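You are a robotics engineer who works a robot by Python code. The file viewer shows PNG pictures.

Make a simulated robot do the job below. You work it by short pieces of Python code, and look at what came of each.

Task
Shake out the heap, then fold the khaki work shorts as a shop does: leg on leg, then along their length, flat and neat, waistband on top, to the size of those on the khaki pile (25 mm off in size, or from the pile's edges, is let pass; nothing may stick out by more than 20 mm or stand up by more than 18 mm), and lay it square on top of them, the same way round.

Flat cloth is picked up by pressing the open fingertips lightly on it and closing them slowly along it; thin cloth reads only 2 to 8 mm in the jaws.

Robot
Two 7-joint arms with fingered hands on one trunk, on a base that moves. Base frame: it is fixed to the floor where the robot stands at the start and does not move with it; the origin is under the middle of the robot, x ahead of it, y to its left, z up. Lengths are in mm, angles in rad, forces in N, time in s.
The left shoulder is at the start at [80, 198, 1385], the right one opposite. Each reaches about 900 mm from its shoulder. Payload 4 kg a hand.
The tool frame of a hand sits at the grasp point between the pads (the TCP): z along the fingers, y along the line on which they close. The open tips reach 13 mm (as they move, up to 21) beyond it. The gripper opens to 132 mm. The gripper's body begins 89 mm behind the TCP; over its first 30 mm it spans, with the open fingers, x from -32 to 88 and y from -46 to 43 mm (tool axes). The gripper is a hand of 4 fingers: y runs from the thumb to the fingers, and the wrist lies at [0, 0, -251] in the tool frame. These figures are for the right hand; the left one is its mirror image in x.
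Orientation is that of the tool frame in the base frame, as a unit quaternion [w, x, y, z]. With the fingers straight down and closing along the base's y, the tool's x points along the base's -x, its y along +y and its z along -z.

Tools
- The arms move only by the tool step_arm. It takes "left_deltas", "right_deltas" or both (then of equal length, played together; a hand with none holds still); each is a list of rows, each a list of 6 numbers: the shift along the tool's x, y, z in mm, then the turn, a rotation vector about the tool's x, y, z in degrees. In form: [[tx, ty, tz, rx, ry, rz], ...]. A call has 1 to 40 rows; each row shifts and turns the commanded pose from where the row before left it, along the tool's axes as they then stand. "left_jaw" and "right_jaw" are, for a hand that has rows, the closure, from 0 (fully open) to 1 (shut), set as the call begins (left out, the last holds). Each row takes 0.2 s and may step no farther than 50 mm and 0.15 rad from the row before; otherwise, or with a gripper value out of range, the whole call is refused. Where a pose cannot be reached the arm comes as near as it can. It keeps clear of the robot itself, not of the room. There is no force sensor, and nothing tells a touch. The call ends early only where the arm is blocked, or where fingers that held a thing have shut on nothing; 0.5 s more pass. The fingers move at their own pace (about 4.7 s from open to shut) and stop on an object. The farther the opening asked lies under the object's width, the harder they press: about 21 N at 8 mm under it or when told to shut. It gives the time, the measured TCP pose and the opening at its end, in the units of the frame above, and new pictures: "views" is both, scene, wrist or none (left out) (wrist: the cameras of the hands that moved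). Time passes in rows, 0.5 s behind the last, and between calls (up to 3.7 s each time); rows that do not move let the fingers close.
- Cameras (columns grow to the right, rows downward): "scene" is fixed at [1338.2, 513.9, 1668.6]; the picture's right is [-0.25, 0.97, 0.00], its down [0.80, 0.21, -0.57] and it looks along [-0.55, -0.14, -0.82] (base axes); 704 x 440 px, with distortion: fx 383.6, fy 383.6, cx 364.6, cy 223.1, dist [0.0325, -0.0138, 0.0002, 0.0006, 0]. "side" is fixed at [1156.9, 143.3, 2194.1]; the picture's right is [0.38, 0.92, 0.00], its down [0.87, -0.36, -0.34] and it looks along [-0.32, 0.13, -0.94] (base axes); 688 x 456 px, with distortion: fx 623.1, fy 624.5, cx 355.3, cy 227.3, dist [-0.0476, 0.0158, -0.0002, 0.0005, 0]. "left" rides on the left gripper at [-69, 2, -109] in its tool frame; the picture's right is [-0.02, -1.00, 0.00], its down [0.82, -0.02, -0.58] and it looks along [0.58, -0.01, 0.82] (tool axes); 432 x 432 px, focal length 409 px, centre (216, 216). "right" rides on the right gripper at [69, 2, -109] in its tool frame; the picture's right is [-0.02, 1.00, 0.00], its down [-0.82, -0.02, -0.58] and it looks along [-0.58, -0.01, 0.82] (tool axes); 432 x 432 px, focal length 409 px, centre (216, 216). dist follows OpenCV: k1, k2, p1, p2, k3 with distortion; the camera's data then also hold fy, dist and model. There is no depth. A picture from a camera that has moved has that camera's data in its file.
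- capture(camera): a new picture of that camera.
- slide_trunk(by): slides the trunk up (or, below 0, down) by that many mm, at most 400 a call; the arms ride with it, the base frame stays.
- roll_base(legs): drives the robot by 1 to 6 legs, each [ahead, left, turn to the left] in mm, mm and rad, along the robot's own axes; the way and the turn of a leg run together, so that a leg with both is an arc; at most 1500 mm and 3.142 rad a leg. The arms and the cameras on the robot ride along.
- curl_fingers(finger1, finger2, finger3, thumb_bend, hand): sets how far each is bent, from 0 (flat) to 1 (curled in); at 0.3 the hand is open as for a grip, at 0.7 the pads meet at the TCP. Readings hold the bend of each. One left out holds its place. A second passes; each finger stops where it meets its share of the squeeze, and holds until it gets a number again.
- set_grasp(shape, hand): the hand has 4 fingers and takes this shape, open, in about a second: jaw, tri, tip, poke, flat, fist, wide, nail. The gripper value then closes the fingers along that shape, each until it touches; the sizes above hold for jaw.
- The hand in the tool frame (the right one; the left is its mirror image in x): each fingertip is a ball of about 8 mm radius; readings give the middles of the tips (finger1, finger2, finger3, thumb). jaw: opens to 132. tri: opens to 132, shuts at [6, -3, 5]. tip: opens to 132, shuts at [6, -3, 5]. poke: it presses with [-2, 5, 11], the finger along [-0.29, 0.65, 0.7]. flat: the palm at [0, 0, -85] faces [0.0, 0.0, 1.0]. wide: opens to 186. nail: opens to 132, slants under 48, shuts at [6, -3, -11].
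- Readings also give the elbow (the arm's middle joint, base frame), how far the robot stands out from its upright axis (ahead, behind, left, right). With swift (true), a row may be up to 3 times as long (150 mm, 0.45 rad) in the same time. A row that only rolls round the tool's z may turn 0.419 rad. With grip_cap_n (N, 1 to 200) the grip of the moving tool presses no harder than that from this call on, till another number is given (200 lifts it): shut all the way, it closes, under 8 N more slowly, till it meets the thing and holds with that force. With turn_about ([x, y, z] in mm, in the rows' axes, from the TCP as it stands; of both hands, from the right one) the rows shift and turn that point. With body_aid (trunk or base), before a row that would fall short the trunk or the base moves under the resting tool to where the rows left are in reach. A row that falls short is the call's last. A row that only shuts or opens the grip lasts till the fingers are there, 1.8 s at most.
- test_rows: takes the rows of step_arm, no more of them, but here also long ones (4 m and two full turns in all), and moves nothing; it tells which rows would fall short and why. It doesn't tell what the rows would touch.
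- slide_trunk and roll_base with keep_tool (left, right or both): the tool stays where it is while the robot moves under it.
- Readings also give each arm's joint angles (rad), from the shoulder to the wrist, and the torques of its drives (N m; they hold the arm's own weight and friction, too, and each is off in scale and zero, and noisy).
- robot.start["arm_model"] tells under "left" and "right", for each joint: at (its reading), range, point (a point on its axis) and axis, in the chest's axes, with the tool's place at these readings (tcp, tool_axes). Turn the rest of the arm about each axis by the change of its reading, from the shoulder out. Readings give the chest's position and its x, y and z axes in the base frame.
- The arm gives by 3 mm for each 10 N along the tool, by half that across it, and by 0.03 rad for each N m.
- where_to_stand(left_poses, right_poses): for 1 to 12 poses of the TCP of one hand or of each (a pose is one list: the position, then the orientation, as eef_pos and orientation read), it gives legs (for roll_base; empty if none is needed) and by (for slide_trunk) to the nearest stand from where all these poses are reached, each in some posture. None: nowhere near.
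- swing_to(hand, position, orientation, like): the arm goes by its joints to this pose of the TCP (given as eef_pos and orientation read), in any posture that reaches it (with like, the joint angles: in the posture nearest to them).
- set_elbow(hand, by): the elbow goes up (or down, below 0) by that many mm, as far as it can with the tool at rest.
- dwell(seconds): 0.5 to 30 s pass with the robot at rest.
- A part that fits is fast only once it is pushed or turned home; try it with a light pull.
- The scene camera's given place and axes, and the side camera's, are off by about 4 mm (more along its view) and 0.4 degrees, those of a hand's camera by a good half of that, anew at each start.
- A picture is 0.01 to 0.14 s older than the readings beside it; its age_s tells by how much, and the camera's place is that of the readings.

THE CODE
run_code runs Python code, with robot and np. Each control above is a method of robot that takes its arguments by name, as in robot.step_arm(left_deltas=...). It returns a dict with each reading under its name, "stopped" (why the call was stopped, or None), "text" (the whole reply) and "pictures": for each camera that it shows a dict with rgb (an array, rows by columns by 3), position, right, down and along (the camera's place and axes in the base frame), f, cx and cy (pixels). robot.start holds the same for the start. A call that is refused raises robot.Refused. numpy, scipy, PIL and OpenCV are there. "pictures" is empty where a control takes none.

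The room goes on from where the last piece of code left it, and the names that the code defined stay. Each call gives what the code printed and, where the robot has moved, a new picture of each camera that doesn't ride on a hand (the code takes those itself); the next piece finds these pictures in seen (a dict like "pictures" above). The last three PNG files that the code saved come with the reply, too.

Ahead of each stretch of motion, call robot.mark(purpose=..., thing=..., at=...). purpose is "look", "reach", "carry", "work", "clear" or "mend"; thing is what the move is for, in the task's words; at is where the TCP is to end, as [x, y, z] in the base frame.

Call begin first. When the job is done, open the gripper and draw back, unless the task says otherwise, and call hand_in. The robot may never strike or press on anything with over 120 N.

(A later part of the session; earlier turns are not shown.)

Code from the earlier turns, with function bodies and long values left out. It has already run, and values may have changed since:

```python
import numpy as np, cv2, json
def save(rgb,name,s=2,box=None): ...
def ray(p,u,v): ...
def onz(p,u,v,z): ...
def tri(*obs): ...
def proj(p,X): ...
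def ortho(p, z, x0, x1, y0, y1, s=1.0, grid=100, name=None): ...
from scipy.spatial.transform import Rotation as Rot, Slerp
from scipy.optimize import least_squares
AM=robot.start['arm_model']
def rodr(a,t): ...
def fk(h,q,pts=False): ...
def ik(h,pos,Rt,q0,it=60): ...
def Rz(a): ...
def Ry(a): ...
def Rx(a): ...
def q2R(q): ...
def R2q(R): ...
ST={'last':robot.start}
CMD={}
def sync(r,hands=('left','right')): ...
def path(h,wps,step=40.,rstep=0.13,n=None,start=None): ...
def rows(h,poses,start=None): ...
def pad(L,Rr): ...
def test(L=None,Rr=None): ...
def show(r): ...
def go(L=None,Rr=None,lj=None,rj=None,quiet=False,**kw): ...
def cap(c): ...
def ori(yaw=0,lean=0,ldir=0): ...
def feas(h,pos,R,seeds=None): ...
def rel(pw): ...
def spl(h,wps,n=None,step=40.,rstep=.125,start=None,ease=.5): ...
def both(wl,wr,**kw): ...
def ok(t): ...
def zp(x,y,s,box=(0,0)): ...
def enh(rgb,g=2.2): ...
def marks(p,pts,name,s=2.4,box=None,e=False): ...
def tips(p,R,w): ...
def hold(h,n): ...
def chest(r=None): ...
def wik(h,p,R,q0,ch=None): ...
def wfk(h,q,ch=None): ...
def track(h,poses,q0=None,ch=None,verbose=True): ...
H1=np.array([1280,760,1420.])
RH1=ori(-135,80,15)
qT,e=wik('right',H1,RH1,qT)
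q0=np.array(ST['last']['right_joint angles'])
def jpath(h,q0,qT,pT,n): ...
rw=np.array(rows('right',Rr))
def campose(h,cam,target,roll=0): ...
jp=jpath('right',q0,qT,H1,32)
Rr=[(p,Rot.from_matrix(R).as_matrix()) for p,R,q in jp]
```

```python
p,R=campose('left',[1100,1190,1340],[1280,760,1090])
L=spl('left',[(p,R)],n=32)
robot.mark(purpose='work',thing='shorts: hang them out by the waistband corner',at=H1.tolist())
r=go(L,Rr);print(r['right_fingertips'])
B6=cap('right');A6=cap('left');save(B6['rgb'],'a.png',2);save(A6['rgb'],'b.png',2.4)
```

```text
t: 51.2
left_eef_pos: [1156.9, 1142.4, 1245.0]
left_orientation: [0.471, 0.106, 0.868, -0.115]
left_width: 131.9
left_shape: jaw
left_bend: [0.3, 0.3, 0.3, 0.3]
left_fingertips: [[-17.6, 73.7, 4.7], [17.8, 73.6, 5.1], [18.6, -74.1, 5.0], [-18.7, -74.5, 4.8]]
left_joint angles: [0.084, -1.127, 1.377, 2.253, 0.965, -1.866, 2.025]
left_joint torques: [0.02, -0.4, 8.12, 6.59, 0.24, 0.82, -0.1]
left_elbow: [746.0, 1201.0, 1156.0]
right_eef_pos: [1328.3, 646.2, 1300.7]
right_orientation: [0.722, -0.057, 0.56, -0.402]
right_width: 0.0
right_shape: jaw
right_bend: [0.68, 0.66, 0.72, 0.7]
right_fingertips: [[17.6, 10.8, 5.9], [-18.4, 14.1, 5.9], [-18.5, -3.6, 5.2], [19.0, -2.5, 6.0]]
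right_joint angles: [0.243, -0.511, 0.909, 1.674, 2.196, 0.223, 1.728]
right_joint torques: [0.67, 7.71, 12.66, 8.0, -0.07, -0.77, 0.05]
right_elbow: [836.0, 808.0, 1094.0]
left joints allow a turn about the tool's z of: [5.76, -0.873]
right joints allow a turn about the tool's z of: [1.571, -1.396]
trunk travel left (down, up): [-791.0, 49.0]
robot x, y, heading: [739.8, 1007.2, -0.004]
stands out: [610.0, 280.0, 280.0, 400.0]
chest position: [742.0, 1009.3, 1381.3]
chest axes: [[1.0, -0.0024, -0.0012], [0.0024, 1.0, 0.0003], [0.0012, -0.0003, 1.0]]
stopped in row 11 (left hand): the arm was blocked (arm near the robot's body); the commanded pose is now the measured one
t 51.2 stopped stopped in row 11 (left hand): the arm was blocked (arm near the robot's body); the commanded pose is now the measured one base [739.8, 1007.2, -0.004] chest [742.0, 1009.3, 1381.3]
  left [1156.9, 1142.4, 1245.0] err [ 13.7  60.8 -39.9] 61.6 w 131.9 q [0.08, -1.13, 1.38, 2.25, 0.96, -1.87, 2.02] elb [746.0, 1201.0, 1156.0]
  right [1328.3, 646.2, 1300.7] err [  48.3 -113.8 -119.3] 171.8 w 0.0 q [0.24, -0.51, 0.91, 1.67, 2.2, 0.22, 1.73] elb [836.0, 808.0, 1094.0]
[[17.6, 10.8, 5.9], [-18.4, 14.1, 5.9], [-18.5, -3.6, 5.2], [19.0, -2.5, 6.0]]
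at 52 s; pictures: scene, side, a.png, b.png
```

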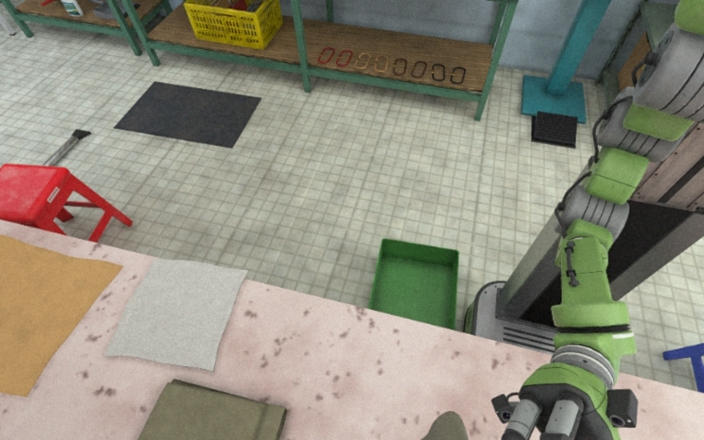

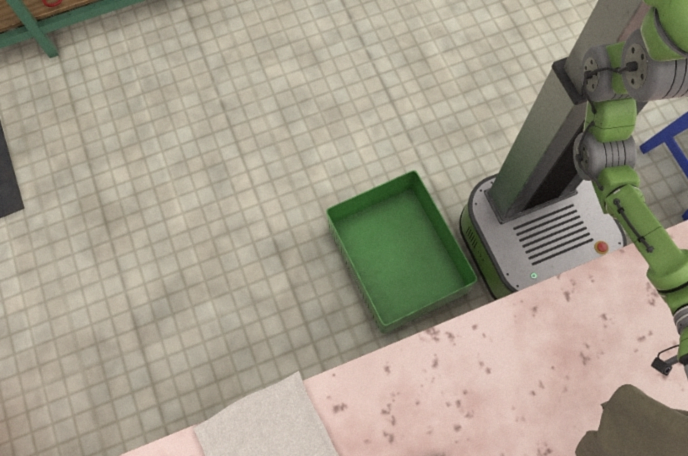

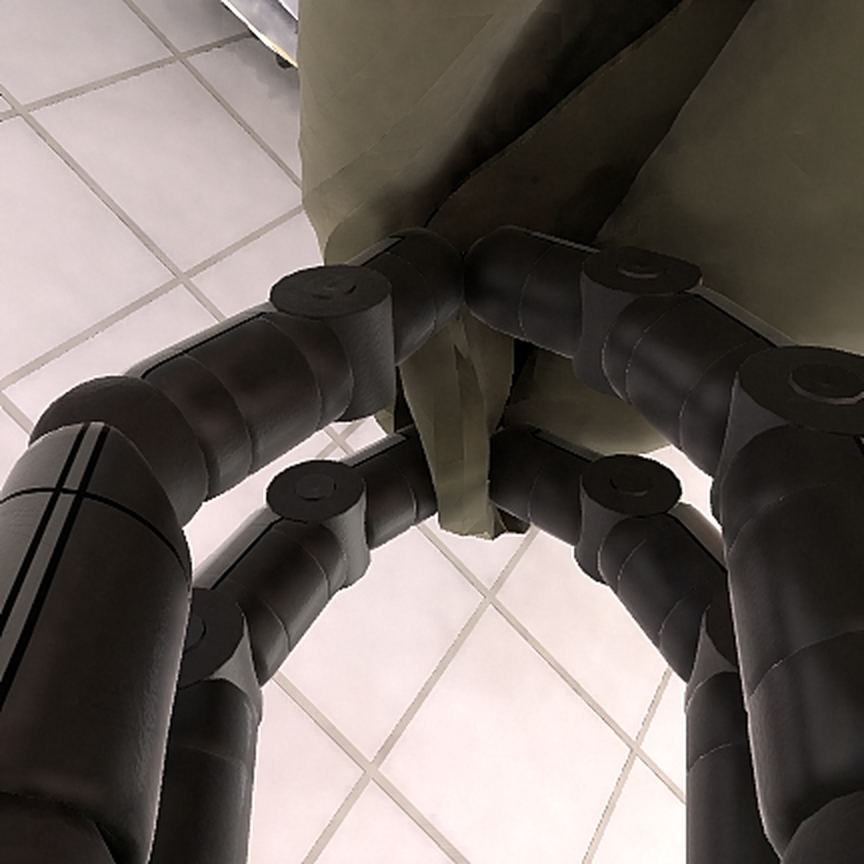

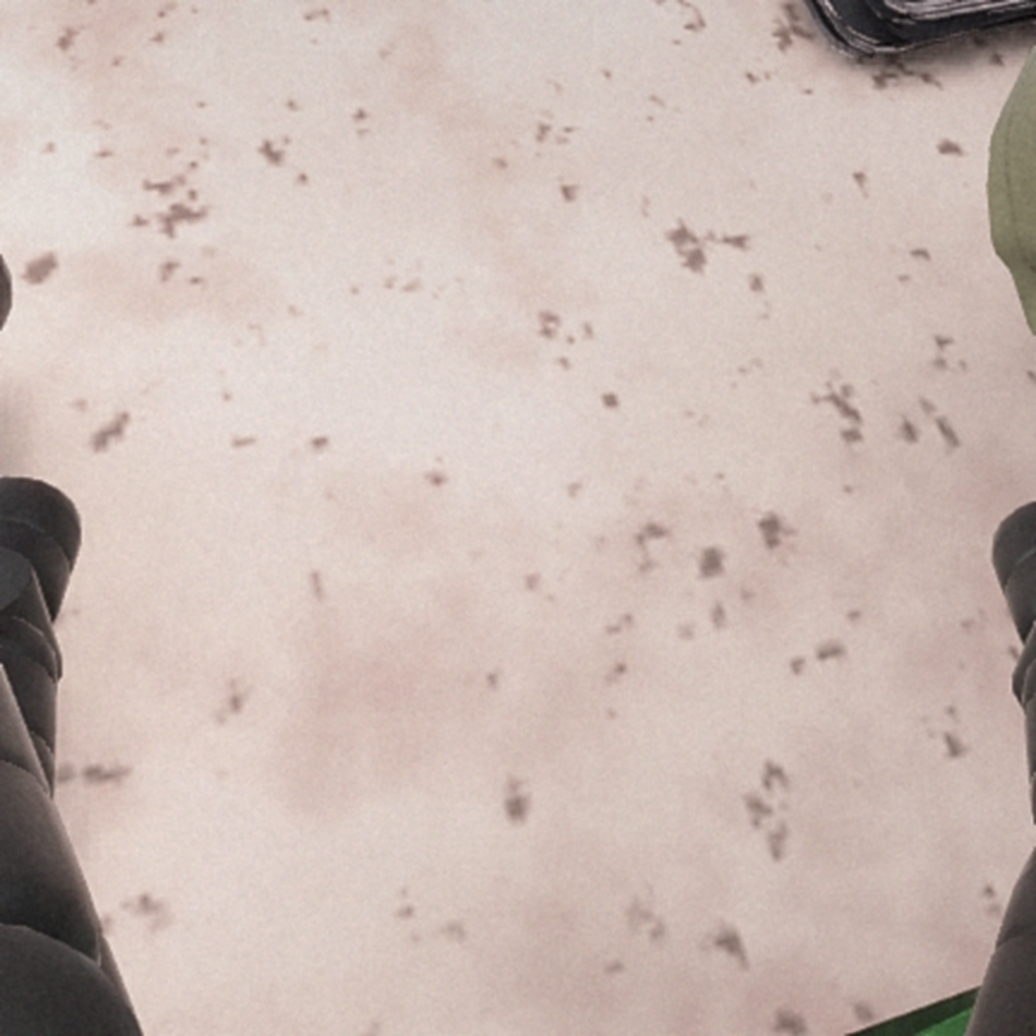

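```python
sync(ST['last'])
def go(L=None,Rr=None,lj=None,rj=None,quiet=False,**kw):
    L,Rr=pad(L,Rr);n=len(L or Rr);i=0
    while i<n:
        a=dict(kw)
        if L: a['left_deltas']=rows('left',L[i:i+40])
        if Rr: a['right_deltas']=rows('right',Rr[i:i+40])
        if lj is not None:a['left_jaw']=lj
        if rj is not None:a['right_jaw']=rj
        r=robot.step_arm(**a);ST['last']=r
        if L: CMD['left']=L[i:i+40][-1]
        if Rr: CMD['right']=Rr[i:i+40][-1]
        i+=40
        if r['stopped']:
            show(r);sync(r);return r
    if not quiet: show(r)
    return r
q0=np.array(ST['last']['right_joint angles'])
H1=np.array([1320,780,1430.]);qT,e=wik('right',H1,RH1,qT);print(qT.round(2))
jp=jpath('right',q0,qT,H1,23);Rr=[(p,Rot.from_matrix(R).as_matrix()) for p,R,q in jp]
print(np.linalg.norm(np.array(rows('right',Rr))[:,3:],axis=1).max())
p,R=campose('left',[1210,1215,1345],[1320,780,1100])
Rm=Slerp([0,1],Rot.from_matrix([CMD['left'][1],R]))(0.4).as_matrix()
L=spl('left',[([1250,1130,1262],Rm),(p,R)],n=23)
for q,e in track('left',L,verbose=False)[::3]: print(q.round(2),round(e,1),wfk('left',q)[2][[3,5]].round().tolist())
t=test(L,Rr)
```

```text
[ 0.35 -0.29  1.58  1.45  1.12 -1.69  1.33]
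7.944944582735192
[ 0.13 -1.09  1.39  2.19  1.03 -1.85  1.97] 0.0 [[757.0, 1198.0, 1154.0], [968.0, 1225.0, 1375.0]]
[ 0.23 -0.96  1.41  2.01  1.2  -1.8   1.84] 0.0 [[790.0, 1199.0, 1150.0], [1006.0, 1248.0, 1363.0]]
[ 0.29 -0.8   1.4   1.81  1.39 -1.76  1.7 ] 0.0 [[824.0, 1207.0, 1146.0], [1047.0, 1273.0, 1348.0]]
[ 0.35 -0.68  1.36  1.66  1.61 -1.75  1.55] 0.0 [[846.0, 1215.0, 1143.0], [1077.0, 1299.0, 1328.0]]
[ 0.39 -0.59  1.31  1.55  1.85 -1.78  1.41] 0.0 [[862.0, 1223.0, 1140.0], [1100.0, 1321.0, 1308.0]]
[ 0.4  -0.49  1.26  1.43  2.05 -1.83  1.31] 0.0 [[880.0, 1231.0, 1138.0], [1126.0, 1336.0, 1289.0]]
[ 0.4  -0.4   1.21  1.34  2.21 -1.9   1.24] 0.4 [[896.0, 1237.0, 1138.0], [1150.0, 1342.0, 1274.0]]
[ 0.38 -0.33  1.18  1.27  2.34 -1.96  1.2 ] 0.2 [[909.0, 1241.0, 1138.0], [1169.0, 1344.0, 1263.0]]
every row is in reach
left fingertips at the last pose, as now bent (base frame): [[1309.0, 1117.0, 1307.0], [1310.0, 1113.0, 1271.0], [1167.0, 1077.0, 1271.0], [1166.0, 1081.0, 1307.0]]
right fingertips at the last pose, as now bent (base frame): [[1329.0, 782.0, 1451.0], [1329.0, 761.0, 1421.0], [1323.0, 775.0, 1413.0], [1324.0, 794.0, 1444.0]]
at 56 s; pictures: scene, side
```

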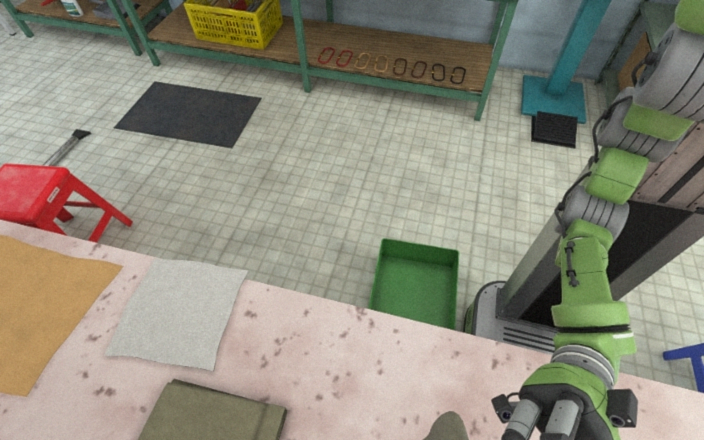

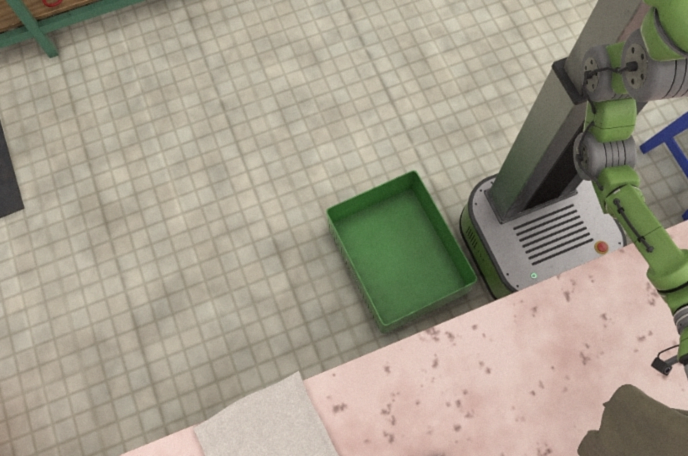

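```python
robot.mark(purpose='work',thing='shorts: hang them out by the waistband corner',at=H1.tolist())
r=go(L,Rr);print(r['right_fingertips'])
B6=cap('right');A6=cap('left');save(B6['rgb'],'a.png',2);save(A6['rgb'],'b.png',2.4)
```

```text
t 57.9 stopped stopped in row 2 (left hand): the arm was blocked (arm near the robot's body); the commanded pose is now the measured one base [739.8, 1007.2, -0.004] chest [741.4, 1009.1, 1377.5]
  left [1159.7, 1142.0, 1245.3] err [-76.9  40.2 -43.7] 67.3 w 131.9 q [0.1, -1.04, 1.35, 2.25, 1.02, -1.93, 2.06] elb [761.0, 1201.0, 1144.0]
  right [1327.8, 647.6, 1302.3] err [   7.8 -132.4 -127.7] 169.7 w 0.0 q [0.24, -0.53, 0.96, 1.65, 2.19, 0.2, 1.71] elb [835.0, 808.0, 1095.0]
[[17.6, 10.8, 5.9], [-18.4, 14.1, 5.9], [-18.5, -3.6, 5.2], [19.0, -2.5, 6.0]]
at 59 s; pictures: scene, side, a.png, b.png
```

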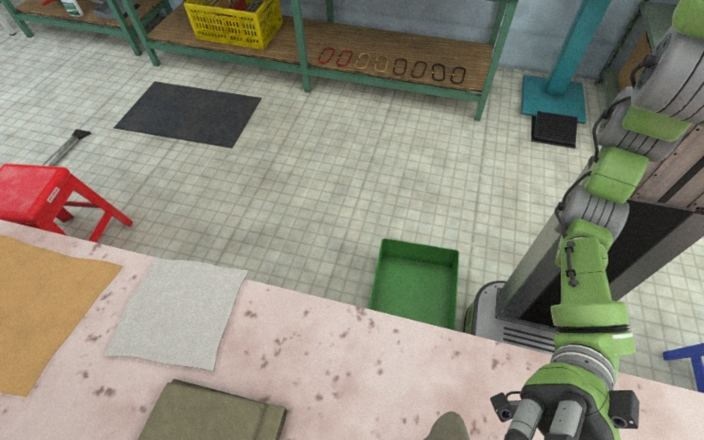

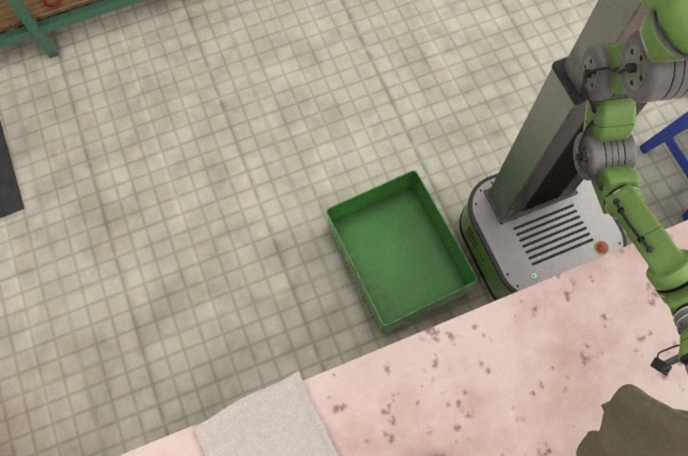

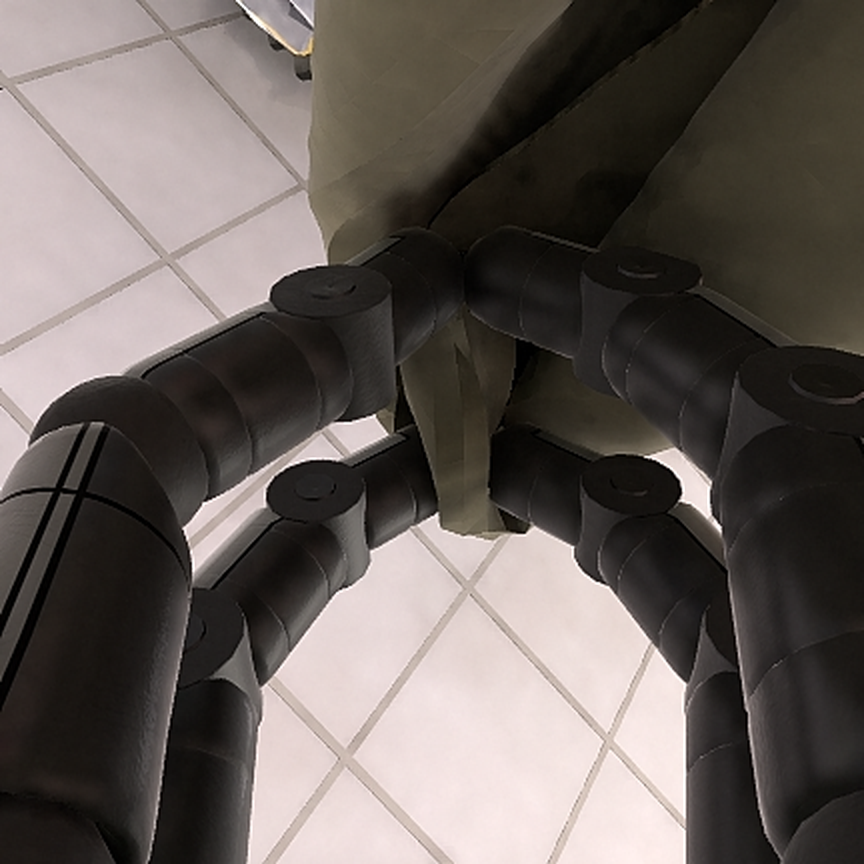

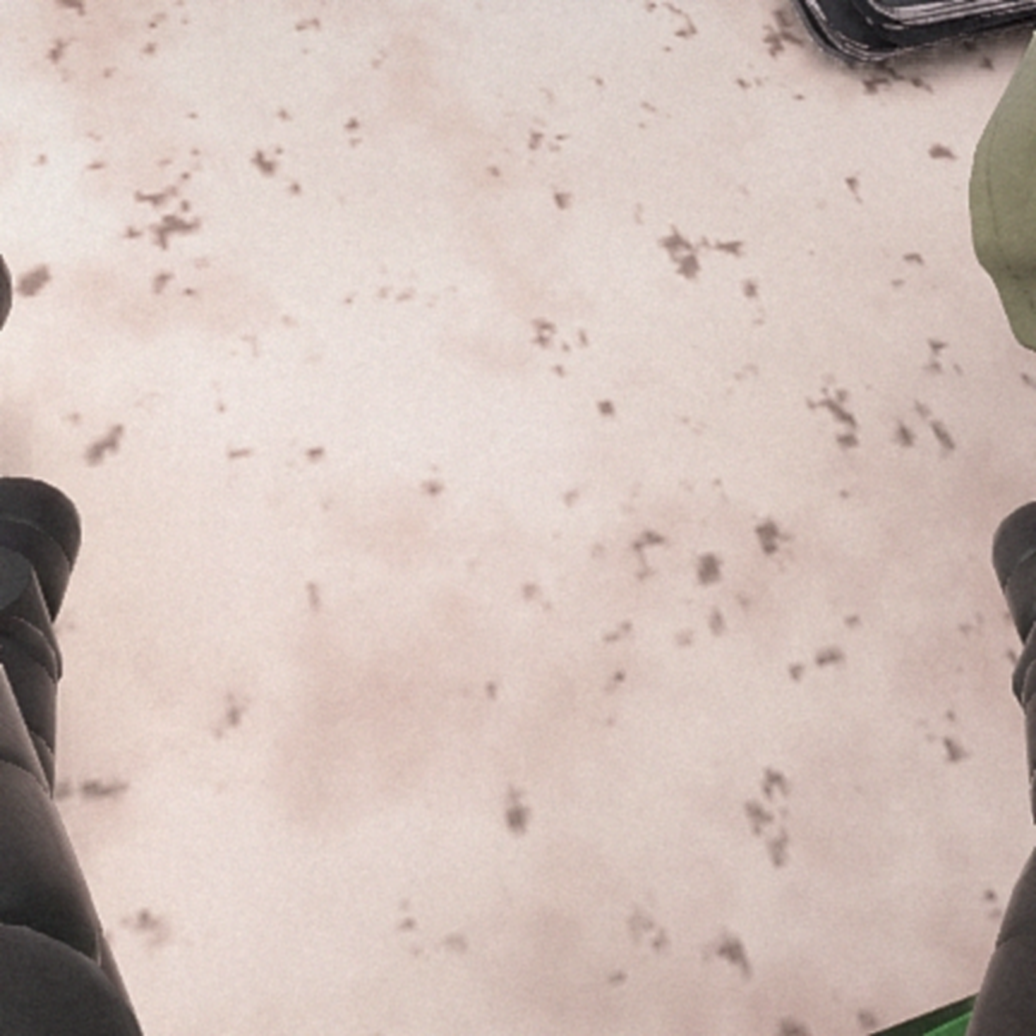

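```python
q0=np.array(ST['last']['right_joint angles'])
jp=jpath('right',q0,qT,H1,23);Rr=[(p,Rot.from_matrix(R).as_matrix()) for p,R,q in jp]
pL,RL=campose('left',[1210,1215,1345],[1320,780,1100])
p0,R0_=CMD['left']
L=path('left',[(p0+[100,0,-10],None,3)])
L+=spl('left',[(pL,RL)],n=20,start=L[-1])
print(len(L),[int(np.linalg.norm(wfk('left',q)[2][5]-wfk('left',q)[2][1])) for q,e in track('left',L,verbose=False)])
t=test(L,Rr)
if ok(t):
    robot.mark(purpose='work',thing='shorts: hang them out by the waistband corner',at=H1.tolist())
    r=go(L,Rr);print(r['right_fingertips'])
    B6=cap('right');A6=cap('left');save(B6['rgb'],'a.png',2);save(A6['rgb'],'b.png',2.4)
```

```text
23 [173, 207, 240, 240, 241, 243, 246, 250, 255, 262, 271, 281, 292, 304, 316, 328, 340, 351, 362, 372, 381, 390, 398]
every row is in reach
left fingertips at the last pose, as now bent (base frame): [[1309.0, 1117.0, 1308.0], [1310.0, 1113.0, 1272.0], [1167.0, 1077.0, 1272.0], [1166.0, 1081.0, 1308.0]]
right fingertips at the last pose, as now bent (base frame): [[1329.0, 782.0, 1450.0], [1330.0, 761.0, 1420.0], [1323.0, 776.0, 1412.0], [1325.0, 794.0, 1443.0]]
t 66.5 stopped None base [739.8, 1007.2, -0.004] chest [743.1, 1009.4, 1383.9]
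  left [1237.0, 1102.9, 1289.5] err [0.4 1.1 0.5] 0.3 w 131.9 q [0.38, -0.24, 1.01, 1.38, 2.38, -1.97, 1.23] elb [916.0, 1244.0, 1125.0]
  right [1319.4, 780.3, 1429.9] err [-0.5  0.3 -0.1] 0.2 w 0.0 q [0.35, -0.26, 1.51, 1.52, 1.14, -1.71, 1.34] elb [939.0, 768.0, 1202.0]
[[17.6, 10.8, 5.9], [-18.4, 14.1, 5.9], [-18.5, -3.6, 5.2], [20.7, -3.5, 6.6]]
at 67 s; pictures: scene, side, a.png, b.png
```

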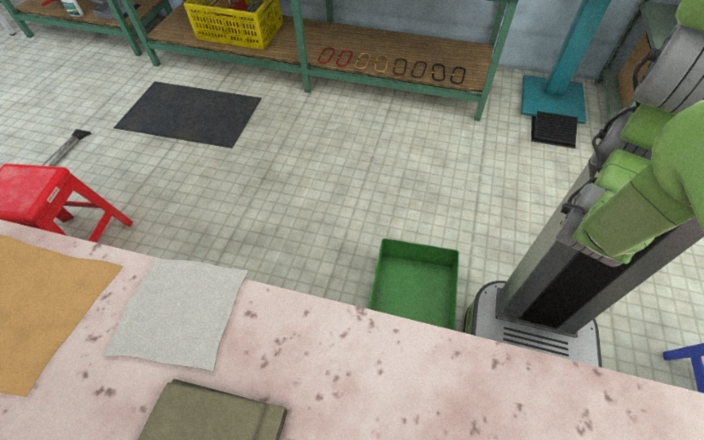

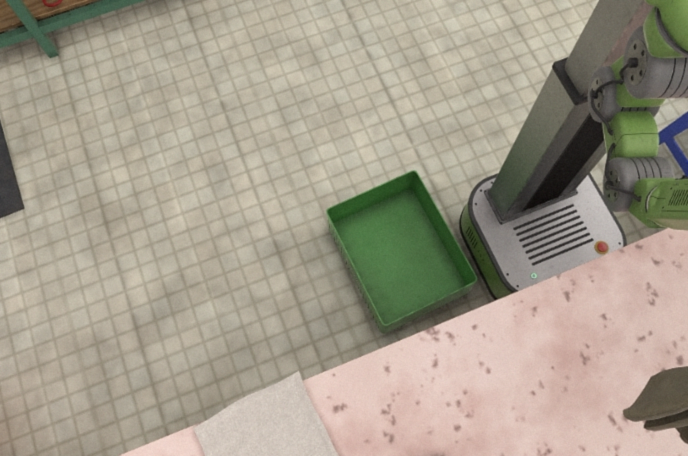

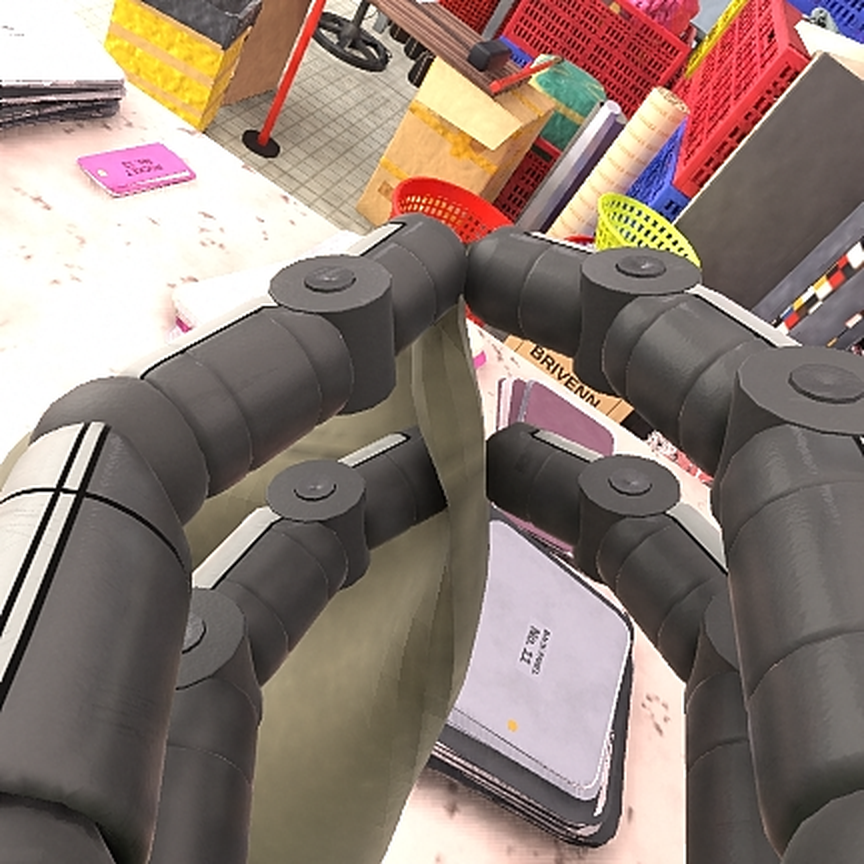

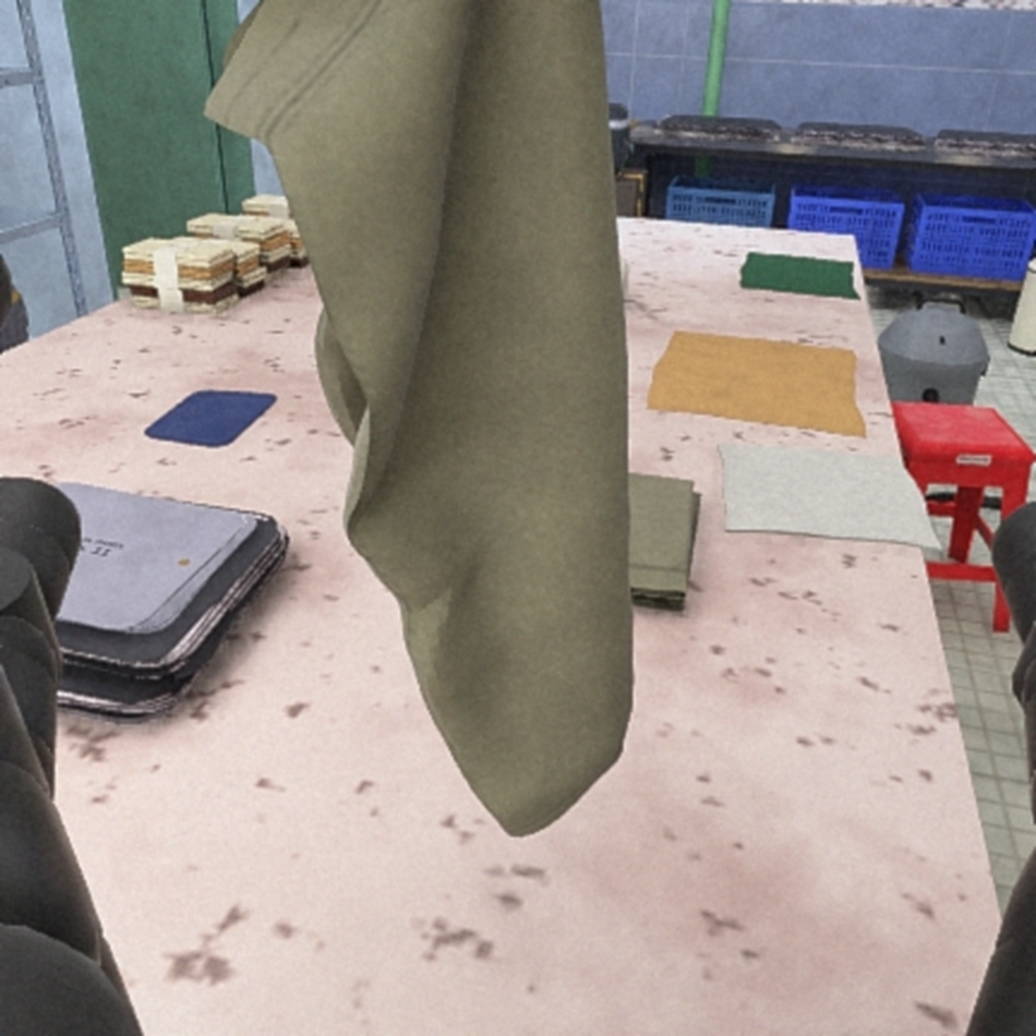

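```python
A7=cap('left');D7=cap('side')
save(A7['rgb'],'a.png',4,(60,0,300,260));save(D7['rgb'],'b.png',8,(600,340,688,456))
o,d=ray(A7,*zp(207,110,2.4))
for s in range(250,560,30):
    X=o+d*s;print(s,X.round(),np.linalg.norm(X-H1).round(),proj(D7,X)[0].round())
print('bottom',tri((A7,*zp(520,833,2.4)),(D7,625,412)))
```

```text
250 [1337. 1001. 1318.] 248.0 [[948. 328.]]
280 [1352.  975. 1315.] 229.0 [[939. 345.]]
310 [1367.  949. 1312.] 212.0 [[930. 362.]]
340 [1382.  924. 1309.] 198.0 [[921. 380.]]
370 [1397.  898. 1306.] 188.0 [[912. 397.]]
400 [1412.  872. 1302.] 182.0 [[902. 415.]]
430 [1427.  846. 1299.] 182.0 [[893. 433.]]
460 [1442.  821. 1296.] 186.0 [[883. 451.]]
490 [1457.  795. 1293.] 195.0 [[873. 469.]]
520 [1472.  769. 1290.] 207.0 [[863. 488.]]
550 [1487.  743. 1286.] 224.0 [[853. 506.]]
bottom (array([1313.4,  712.9,  807.5]), [7.1, 7.1])
at 71 s; pictures: a.png, b.png
```

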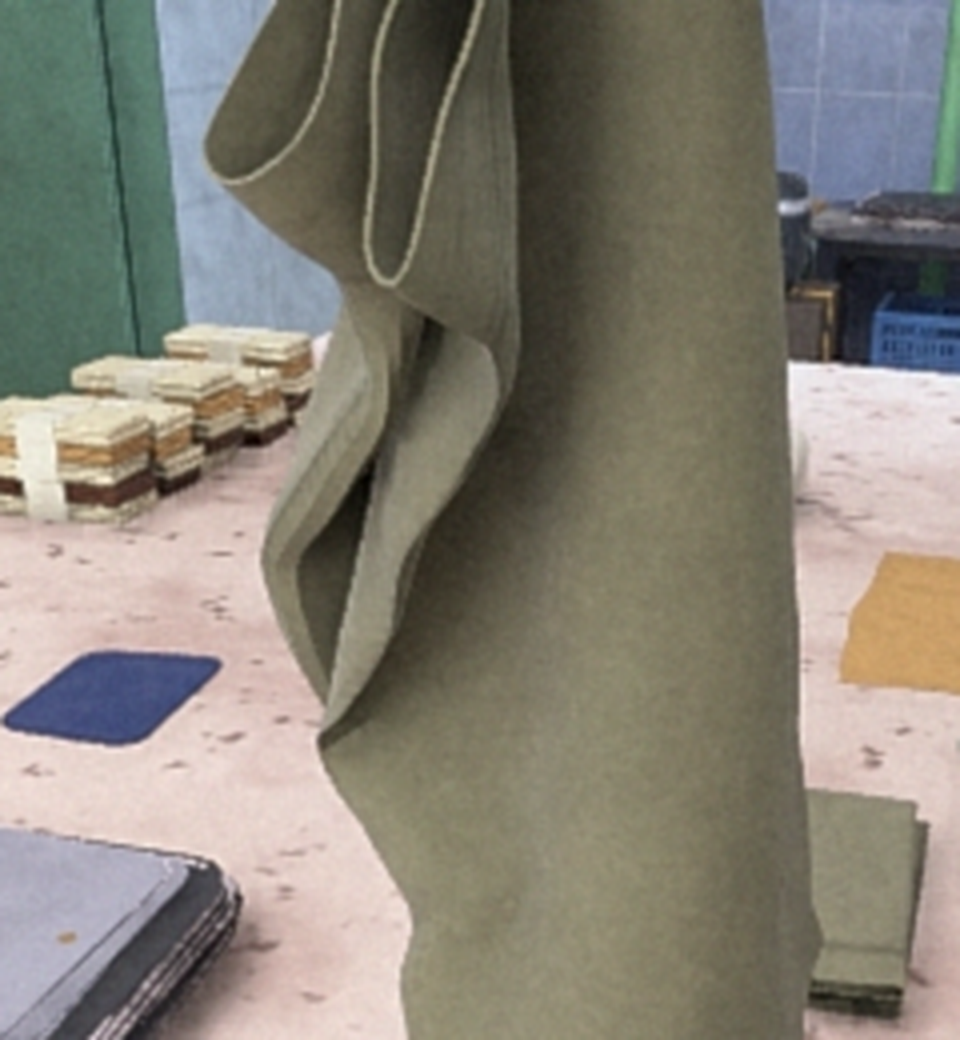

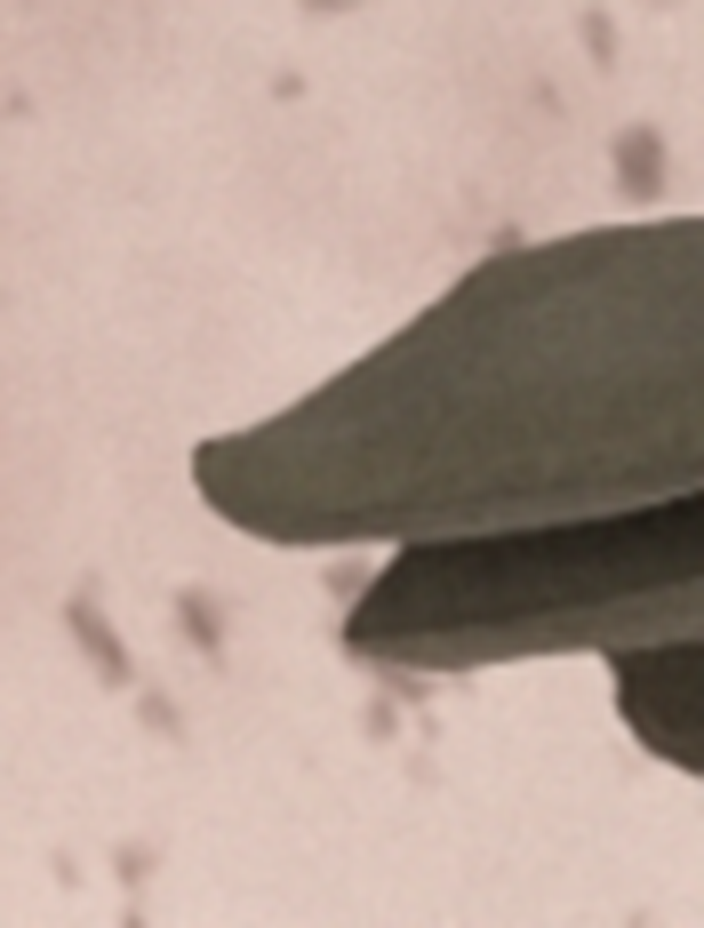

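```python
ims=[]
for i in range(4):
    robot.dwell(seconds=1.0);a=cap('left');ims.append(a['rgb'][:400,40:330])
save(np.hstack(ims),'a.png',1.5);A7=a;print(ST['last']['t'])
```

```text
66.5
at 78 s; pictures: scene, side, a.png
```

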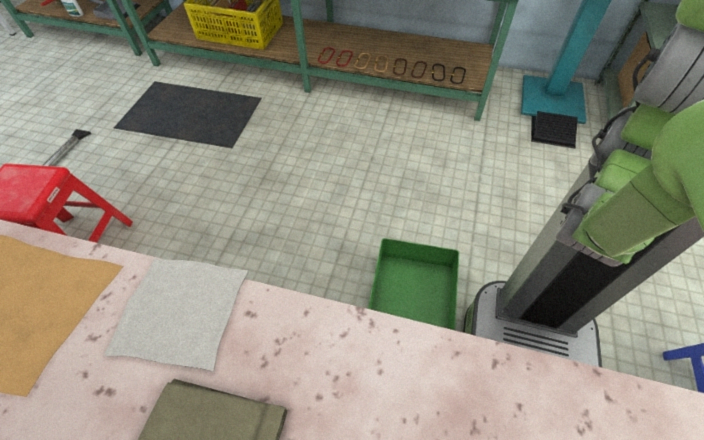

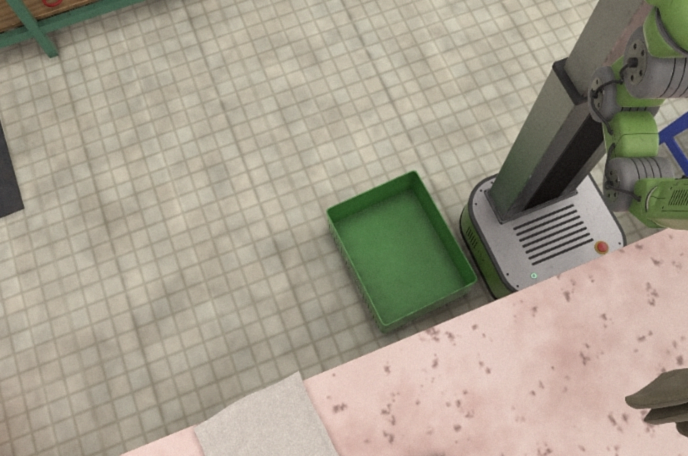

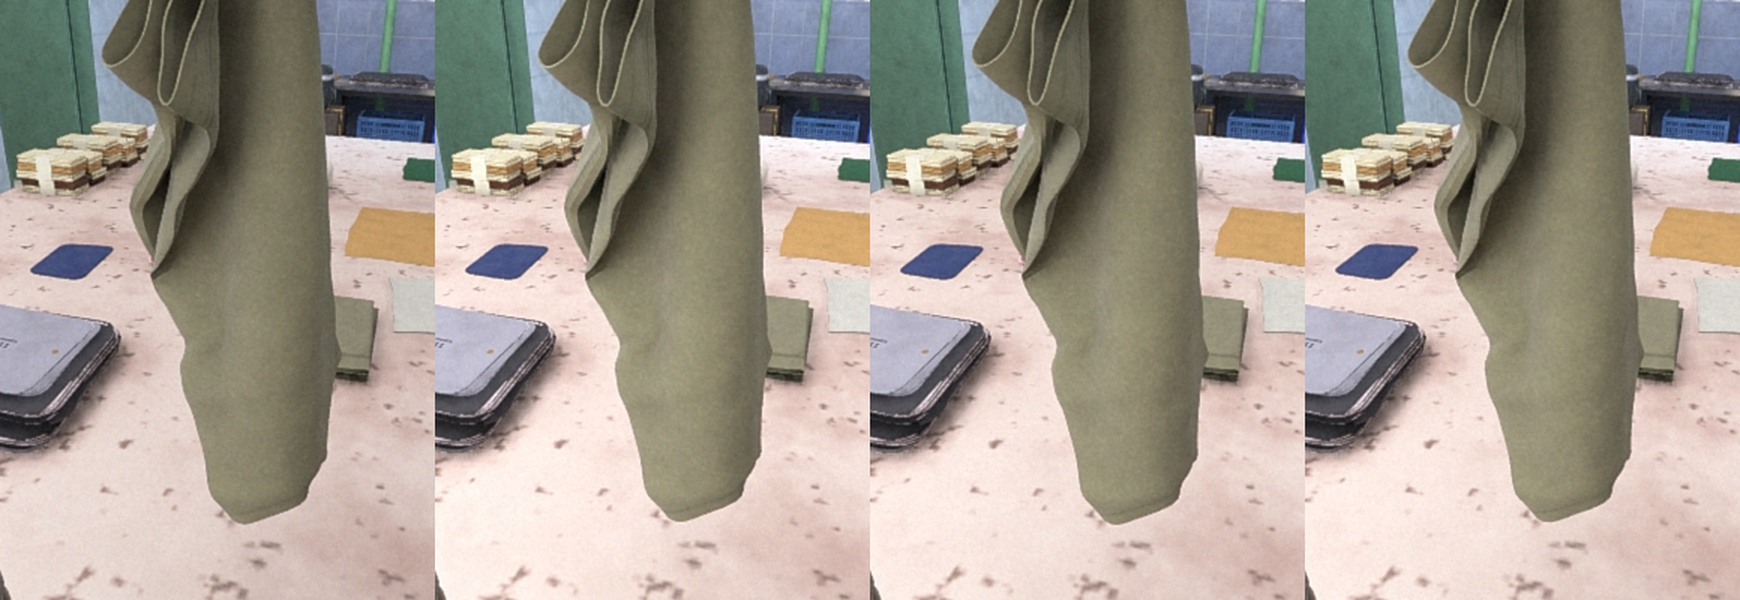

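```python
save(A7['rgb'],'a.png',6,(90,0,230,130))
for nm,uv in (('A',(156.5,70)),('B',(113,43))):
    o,d=ray(A7,*uv)
    for s in range(260,500,30):
        X=o+d*s;print(nm,s,X.round(),np.linalg.norm(X-H1).round())
```

```text
A 260 [1306.  977. 1304.] 234.0
A 290 [1317.  949. 1300.] 214.0
A 320 [1328.  922. 1295.] 196.0
A 350 [1339.  894. 1290.] 181.0
A 380 [1350.  867. 1285.] 171.0
A 410 [1361.  839. 1281.] 166.0
A 440 [1372.  811. 1276.] 165.0
A 470 [1383.  784. 1271.] 171.0
B 260 [1329.  985. 1319.] 233.0
B 290 [1342.  958. 1316.] 213.0
B 320 [1356.  932. 1313.] 195.0
B 350 [1369.  905. 1310.] 181.0
B 380 [1383.  878. 1307.] 170.0
B 410 [1397.  852. 1303.] 164.0
B 440 [1410.  825. 1300.] 164.0
B 470 [1424.  799. 1297.] 169.0
at 78 s; pictures: a.png
```

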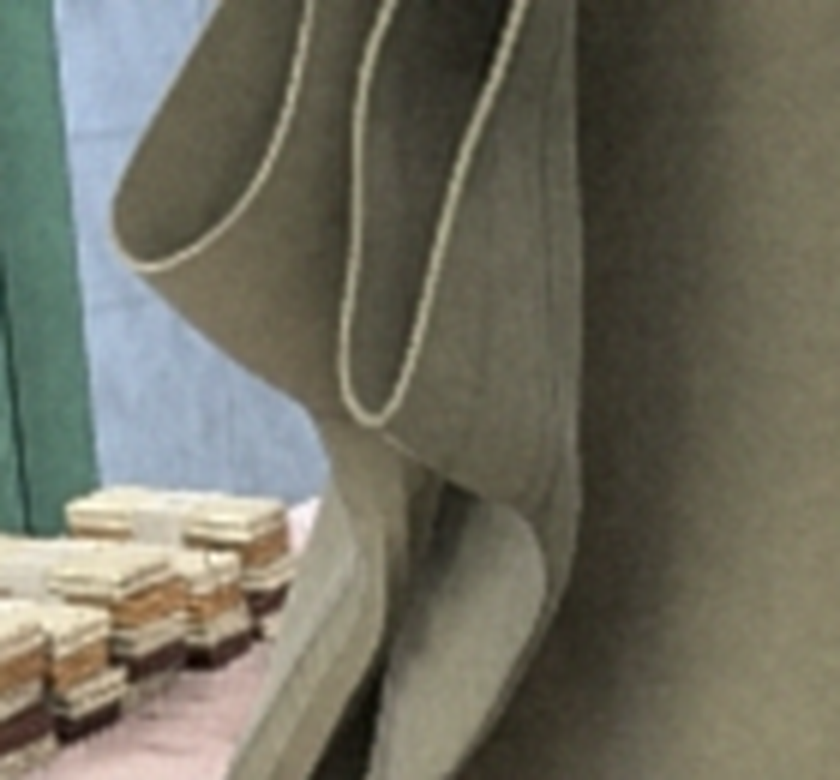

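```python
def hand(h,az,el,roll=0):
    """fingers point to azimuth az, elevation el; roll 0: camera on top, closing line level"""
    z=Rz(az)@Ry(-el)@np.array([1.,0,0]);up=Rz(az)@Ry(-el)@np.array([0,0,1.])
    x=up if h=='right' else -up
    return np.stack([x,np.cross(z,x),z],1)@Rz(roll)
RA=hand('left',-85,5)
L=spl('left',[([1318,1030,1295],RA)],n=6)
print(track('left',L,verbose=False)[-1])
t=test(L,None)
if ok(t):
    robot.mark(purpose='reach',thing='waistband corner of the shorts',at=[1328,900,1290])
    go(L,None,lj=0.55)
    A8=cap('left');save(A8['rgb'],'a.png',2.4)
```

```text
(array([ 0.15624062,  0.17293967,  0.8699506 ,  1.00554429,  2.3088146 ,
       -1.93720869,  1.10946014]), np.float64(0.003957044049926968))
every row is in reach
left fingertips at the last pose, as now bent (base frame): [[1392.0, 1034.0, 1314.0], [1393.0, 1030.0, 1278.0], [1245.0, 1017.0, 1278.0], [1245.0, 1020.0, 1314.0]]
t 79.5 stopped None base [739.8, 1007.2, -0.004] chest [744.4, 1009.2, 1383.9]
  left [1318.9, 1030.0, 1295.1] err [0.9 0.  0.1] 0.3 w 64.0 q [0.16, 0.17, 0.87, 1.02, 2.31, -1.93, 1.12] elb [1010.0, 1236.0, 1164.0]
  right [1320.1, 779.9, 1429.5] err [ 0.2 -0.1 -0.5] 0.2 w 0.0 q [0.35, -0.26, 1.51, 1.52, 1.14, -1.71, 1.35] elb [939.0, 767.0, 1202.0]
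at 80 s; pictures: scene, side, a.png
```

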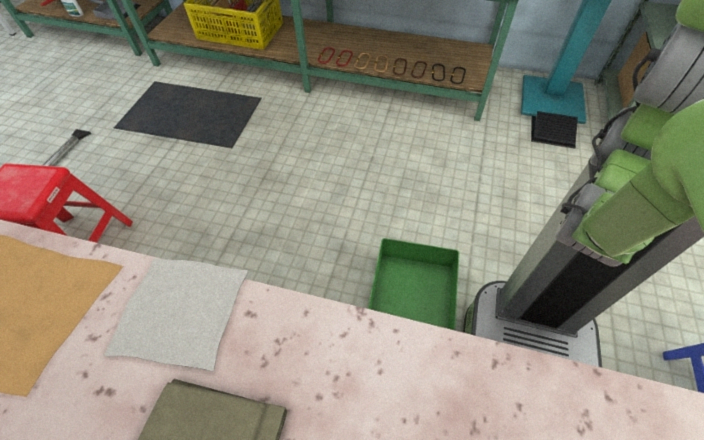

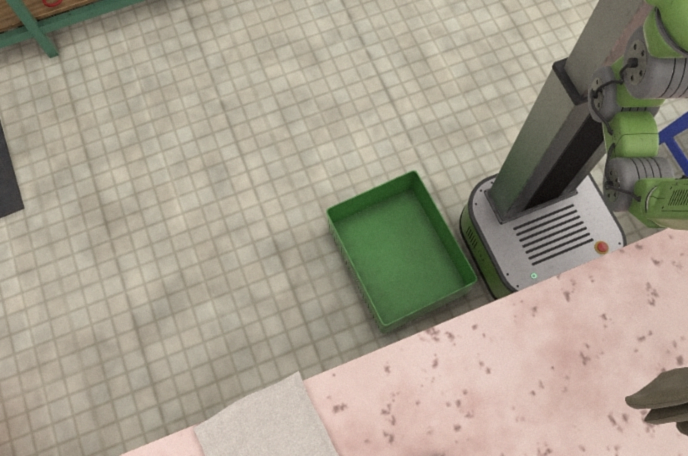

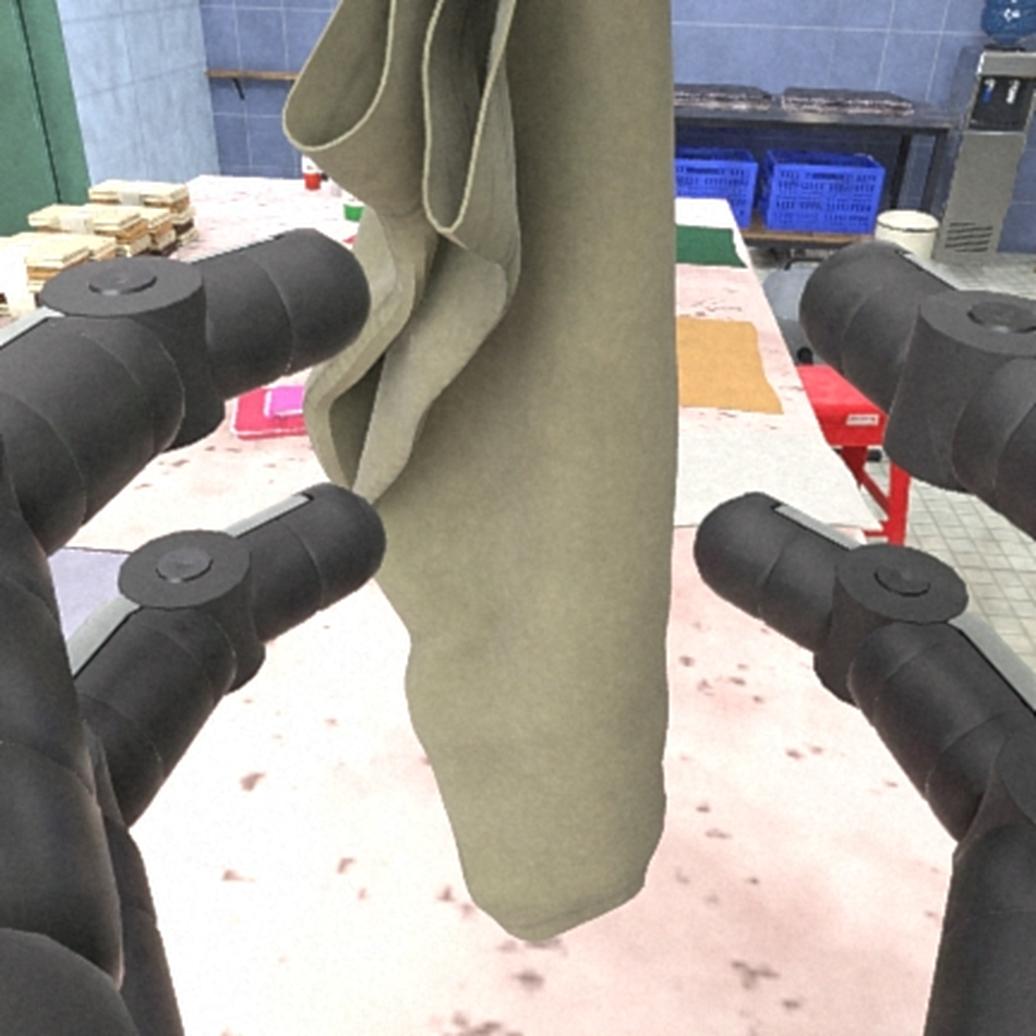

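```python
A9=cap('left');save(A9['rgb'],'a.png',7,(110,0,240,140))
z7=lambda x,y:(A7,*zp(x,y,6,(90,0)));z8=lambda x,y:(A8,*zp(x,y,2.4))
print('A tip',tri(z7(373,425),z8(444,233)))
print('B tip',tri(z7(150,270),z8(308,150)))
print('A seam end',tri(z7(520,515),z8(495,265)))
print('A body',tri(z7(578,510),z8(520,265)))
print('hip tip',tri((A7,*zp(320,745,4,(60,0))),z8(372,503)))
for nm,uv in (('Aout',(497,60)),('Ain',(428,60))):
    o,d=ray(A8,*zp(*uv,2.4))
    print(nm,[( (o+d*s).round().tolist(),((proj(A7,o+d*s)[0][0]-[90,0])*6).round().tolist()) for s in (240,260,280,300,320)])
```

```text
A tip (array([1353.8,  868.4, 1285. ]), [0.2, 0.2])
B tip (array([1396.7,  848.8, 1301.8]), [0.0, 0.0])
A seam end (array([1342.6,  836.6, 1267.6]), [0.1, 0.1])
A body (array([1334.8,  832. , 1267.4]), [0.9, 0.9])
hip tip (array([1398.6,  802.1, 1148.9]), [8.1, 8.1])
Aout [([1336.0, 906.0, 1333.0], [375.0, 65.0]), ([1338.0, 886.0, 1331.0], [418.0, 76.0]), ([1340.0, 867.0, 1329.0], [457.0, 86.0]), ([1342.0, 847.0, 1327.0], [491.0, 94.0]), ([1344.0, 827.0, 1326.0], [523.0, 102.0])]
Ain [([1351.0, 908.0, 1333.0], [251.0, 64.0]), ([1354.0, 889.0, 1331.0], [292.0, 74.0]), ([1357.0, 869.0, 1329.0], [328.0, 84.0]), ([1361.0, 849.0, 1327.0], [361.0, 93.0]), ([1364.0, 830.0, 1325.0], [390.0, 101.0])]
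at 80 s; pictures: a.png
```

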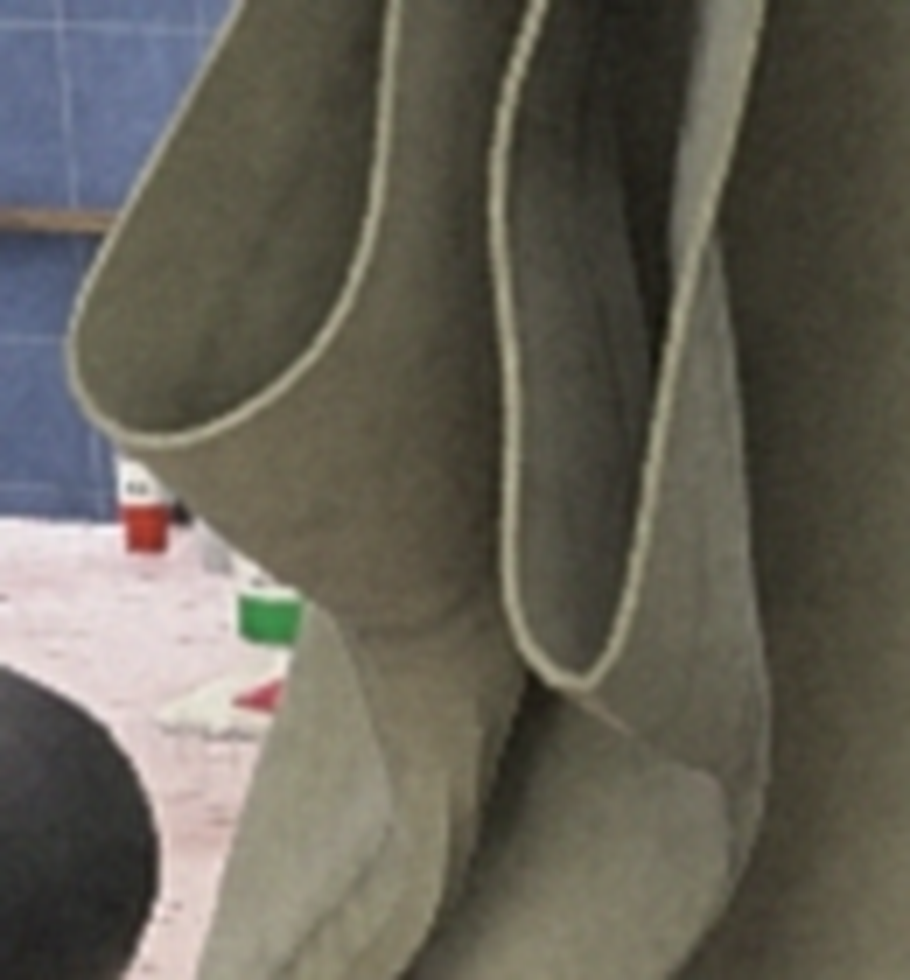

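```python
RA=hand('left',-100,12);GA=np.array([1347,839,1294.])
L=spl('left',[([1358,915,1258],RA),([1352,866,1262],RA)],n=6)
L+=spl('left',[(GA,RA)],n=4,start=L[-1])
t=test(L,None)
if ok(t):
    robot.mark(purpose='reach',thing='waistband corner of the shorts',at=GA.tolist())
    go(L,None,lj=0.71)
    A10=cap('left');save(A10['rgb'],'a.png',2.4)
```

```text
every row is in reach
left fingertips at the last pose, as now bent (base frame): [[1384.0, 832.0, 1314.0], [1383.0, 824.0, 1278.0], [1310.0, 837.0, 1278.0], [1311.0, 845.0, 1314.0]]
t 82.4 stopped None base [739.8, 1007.2, -0.004] chest [744.2, 1008.4, 1383.9]
  left [1348.2, 838.8, 1295.2] err [ 1.2 -0.2  1.2] 0.2 w 37.8 q [-0.22, 0.67, 0.5, 0.59, 2.33, -1.8, 0.74] elb [1088.0, 1148.0, 1221.0]
  right [1319.6, 779.0, 1429.6] err [-0.3 -1.  -0.4] 0.2 w 0.0 q [0.35, -0.26, 1.51, 1.52, 1.14, -1.71, 1.35] elb [939.0, 767.0, 1202.0]
at 83 s; pictures: scene, side, a.png
```

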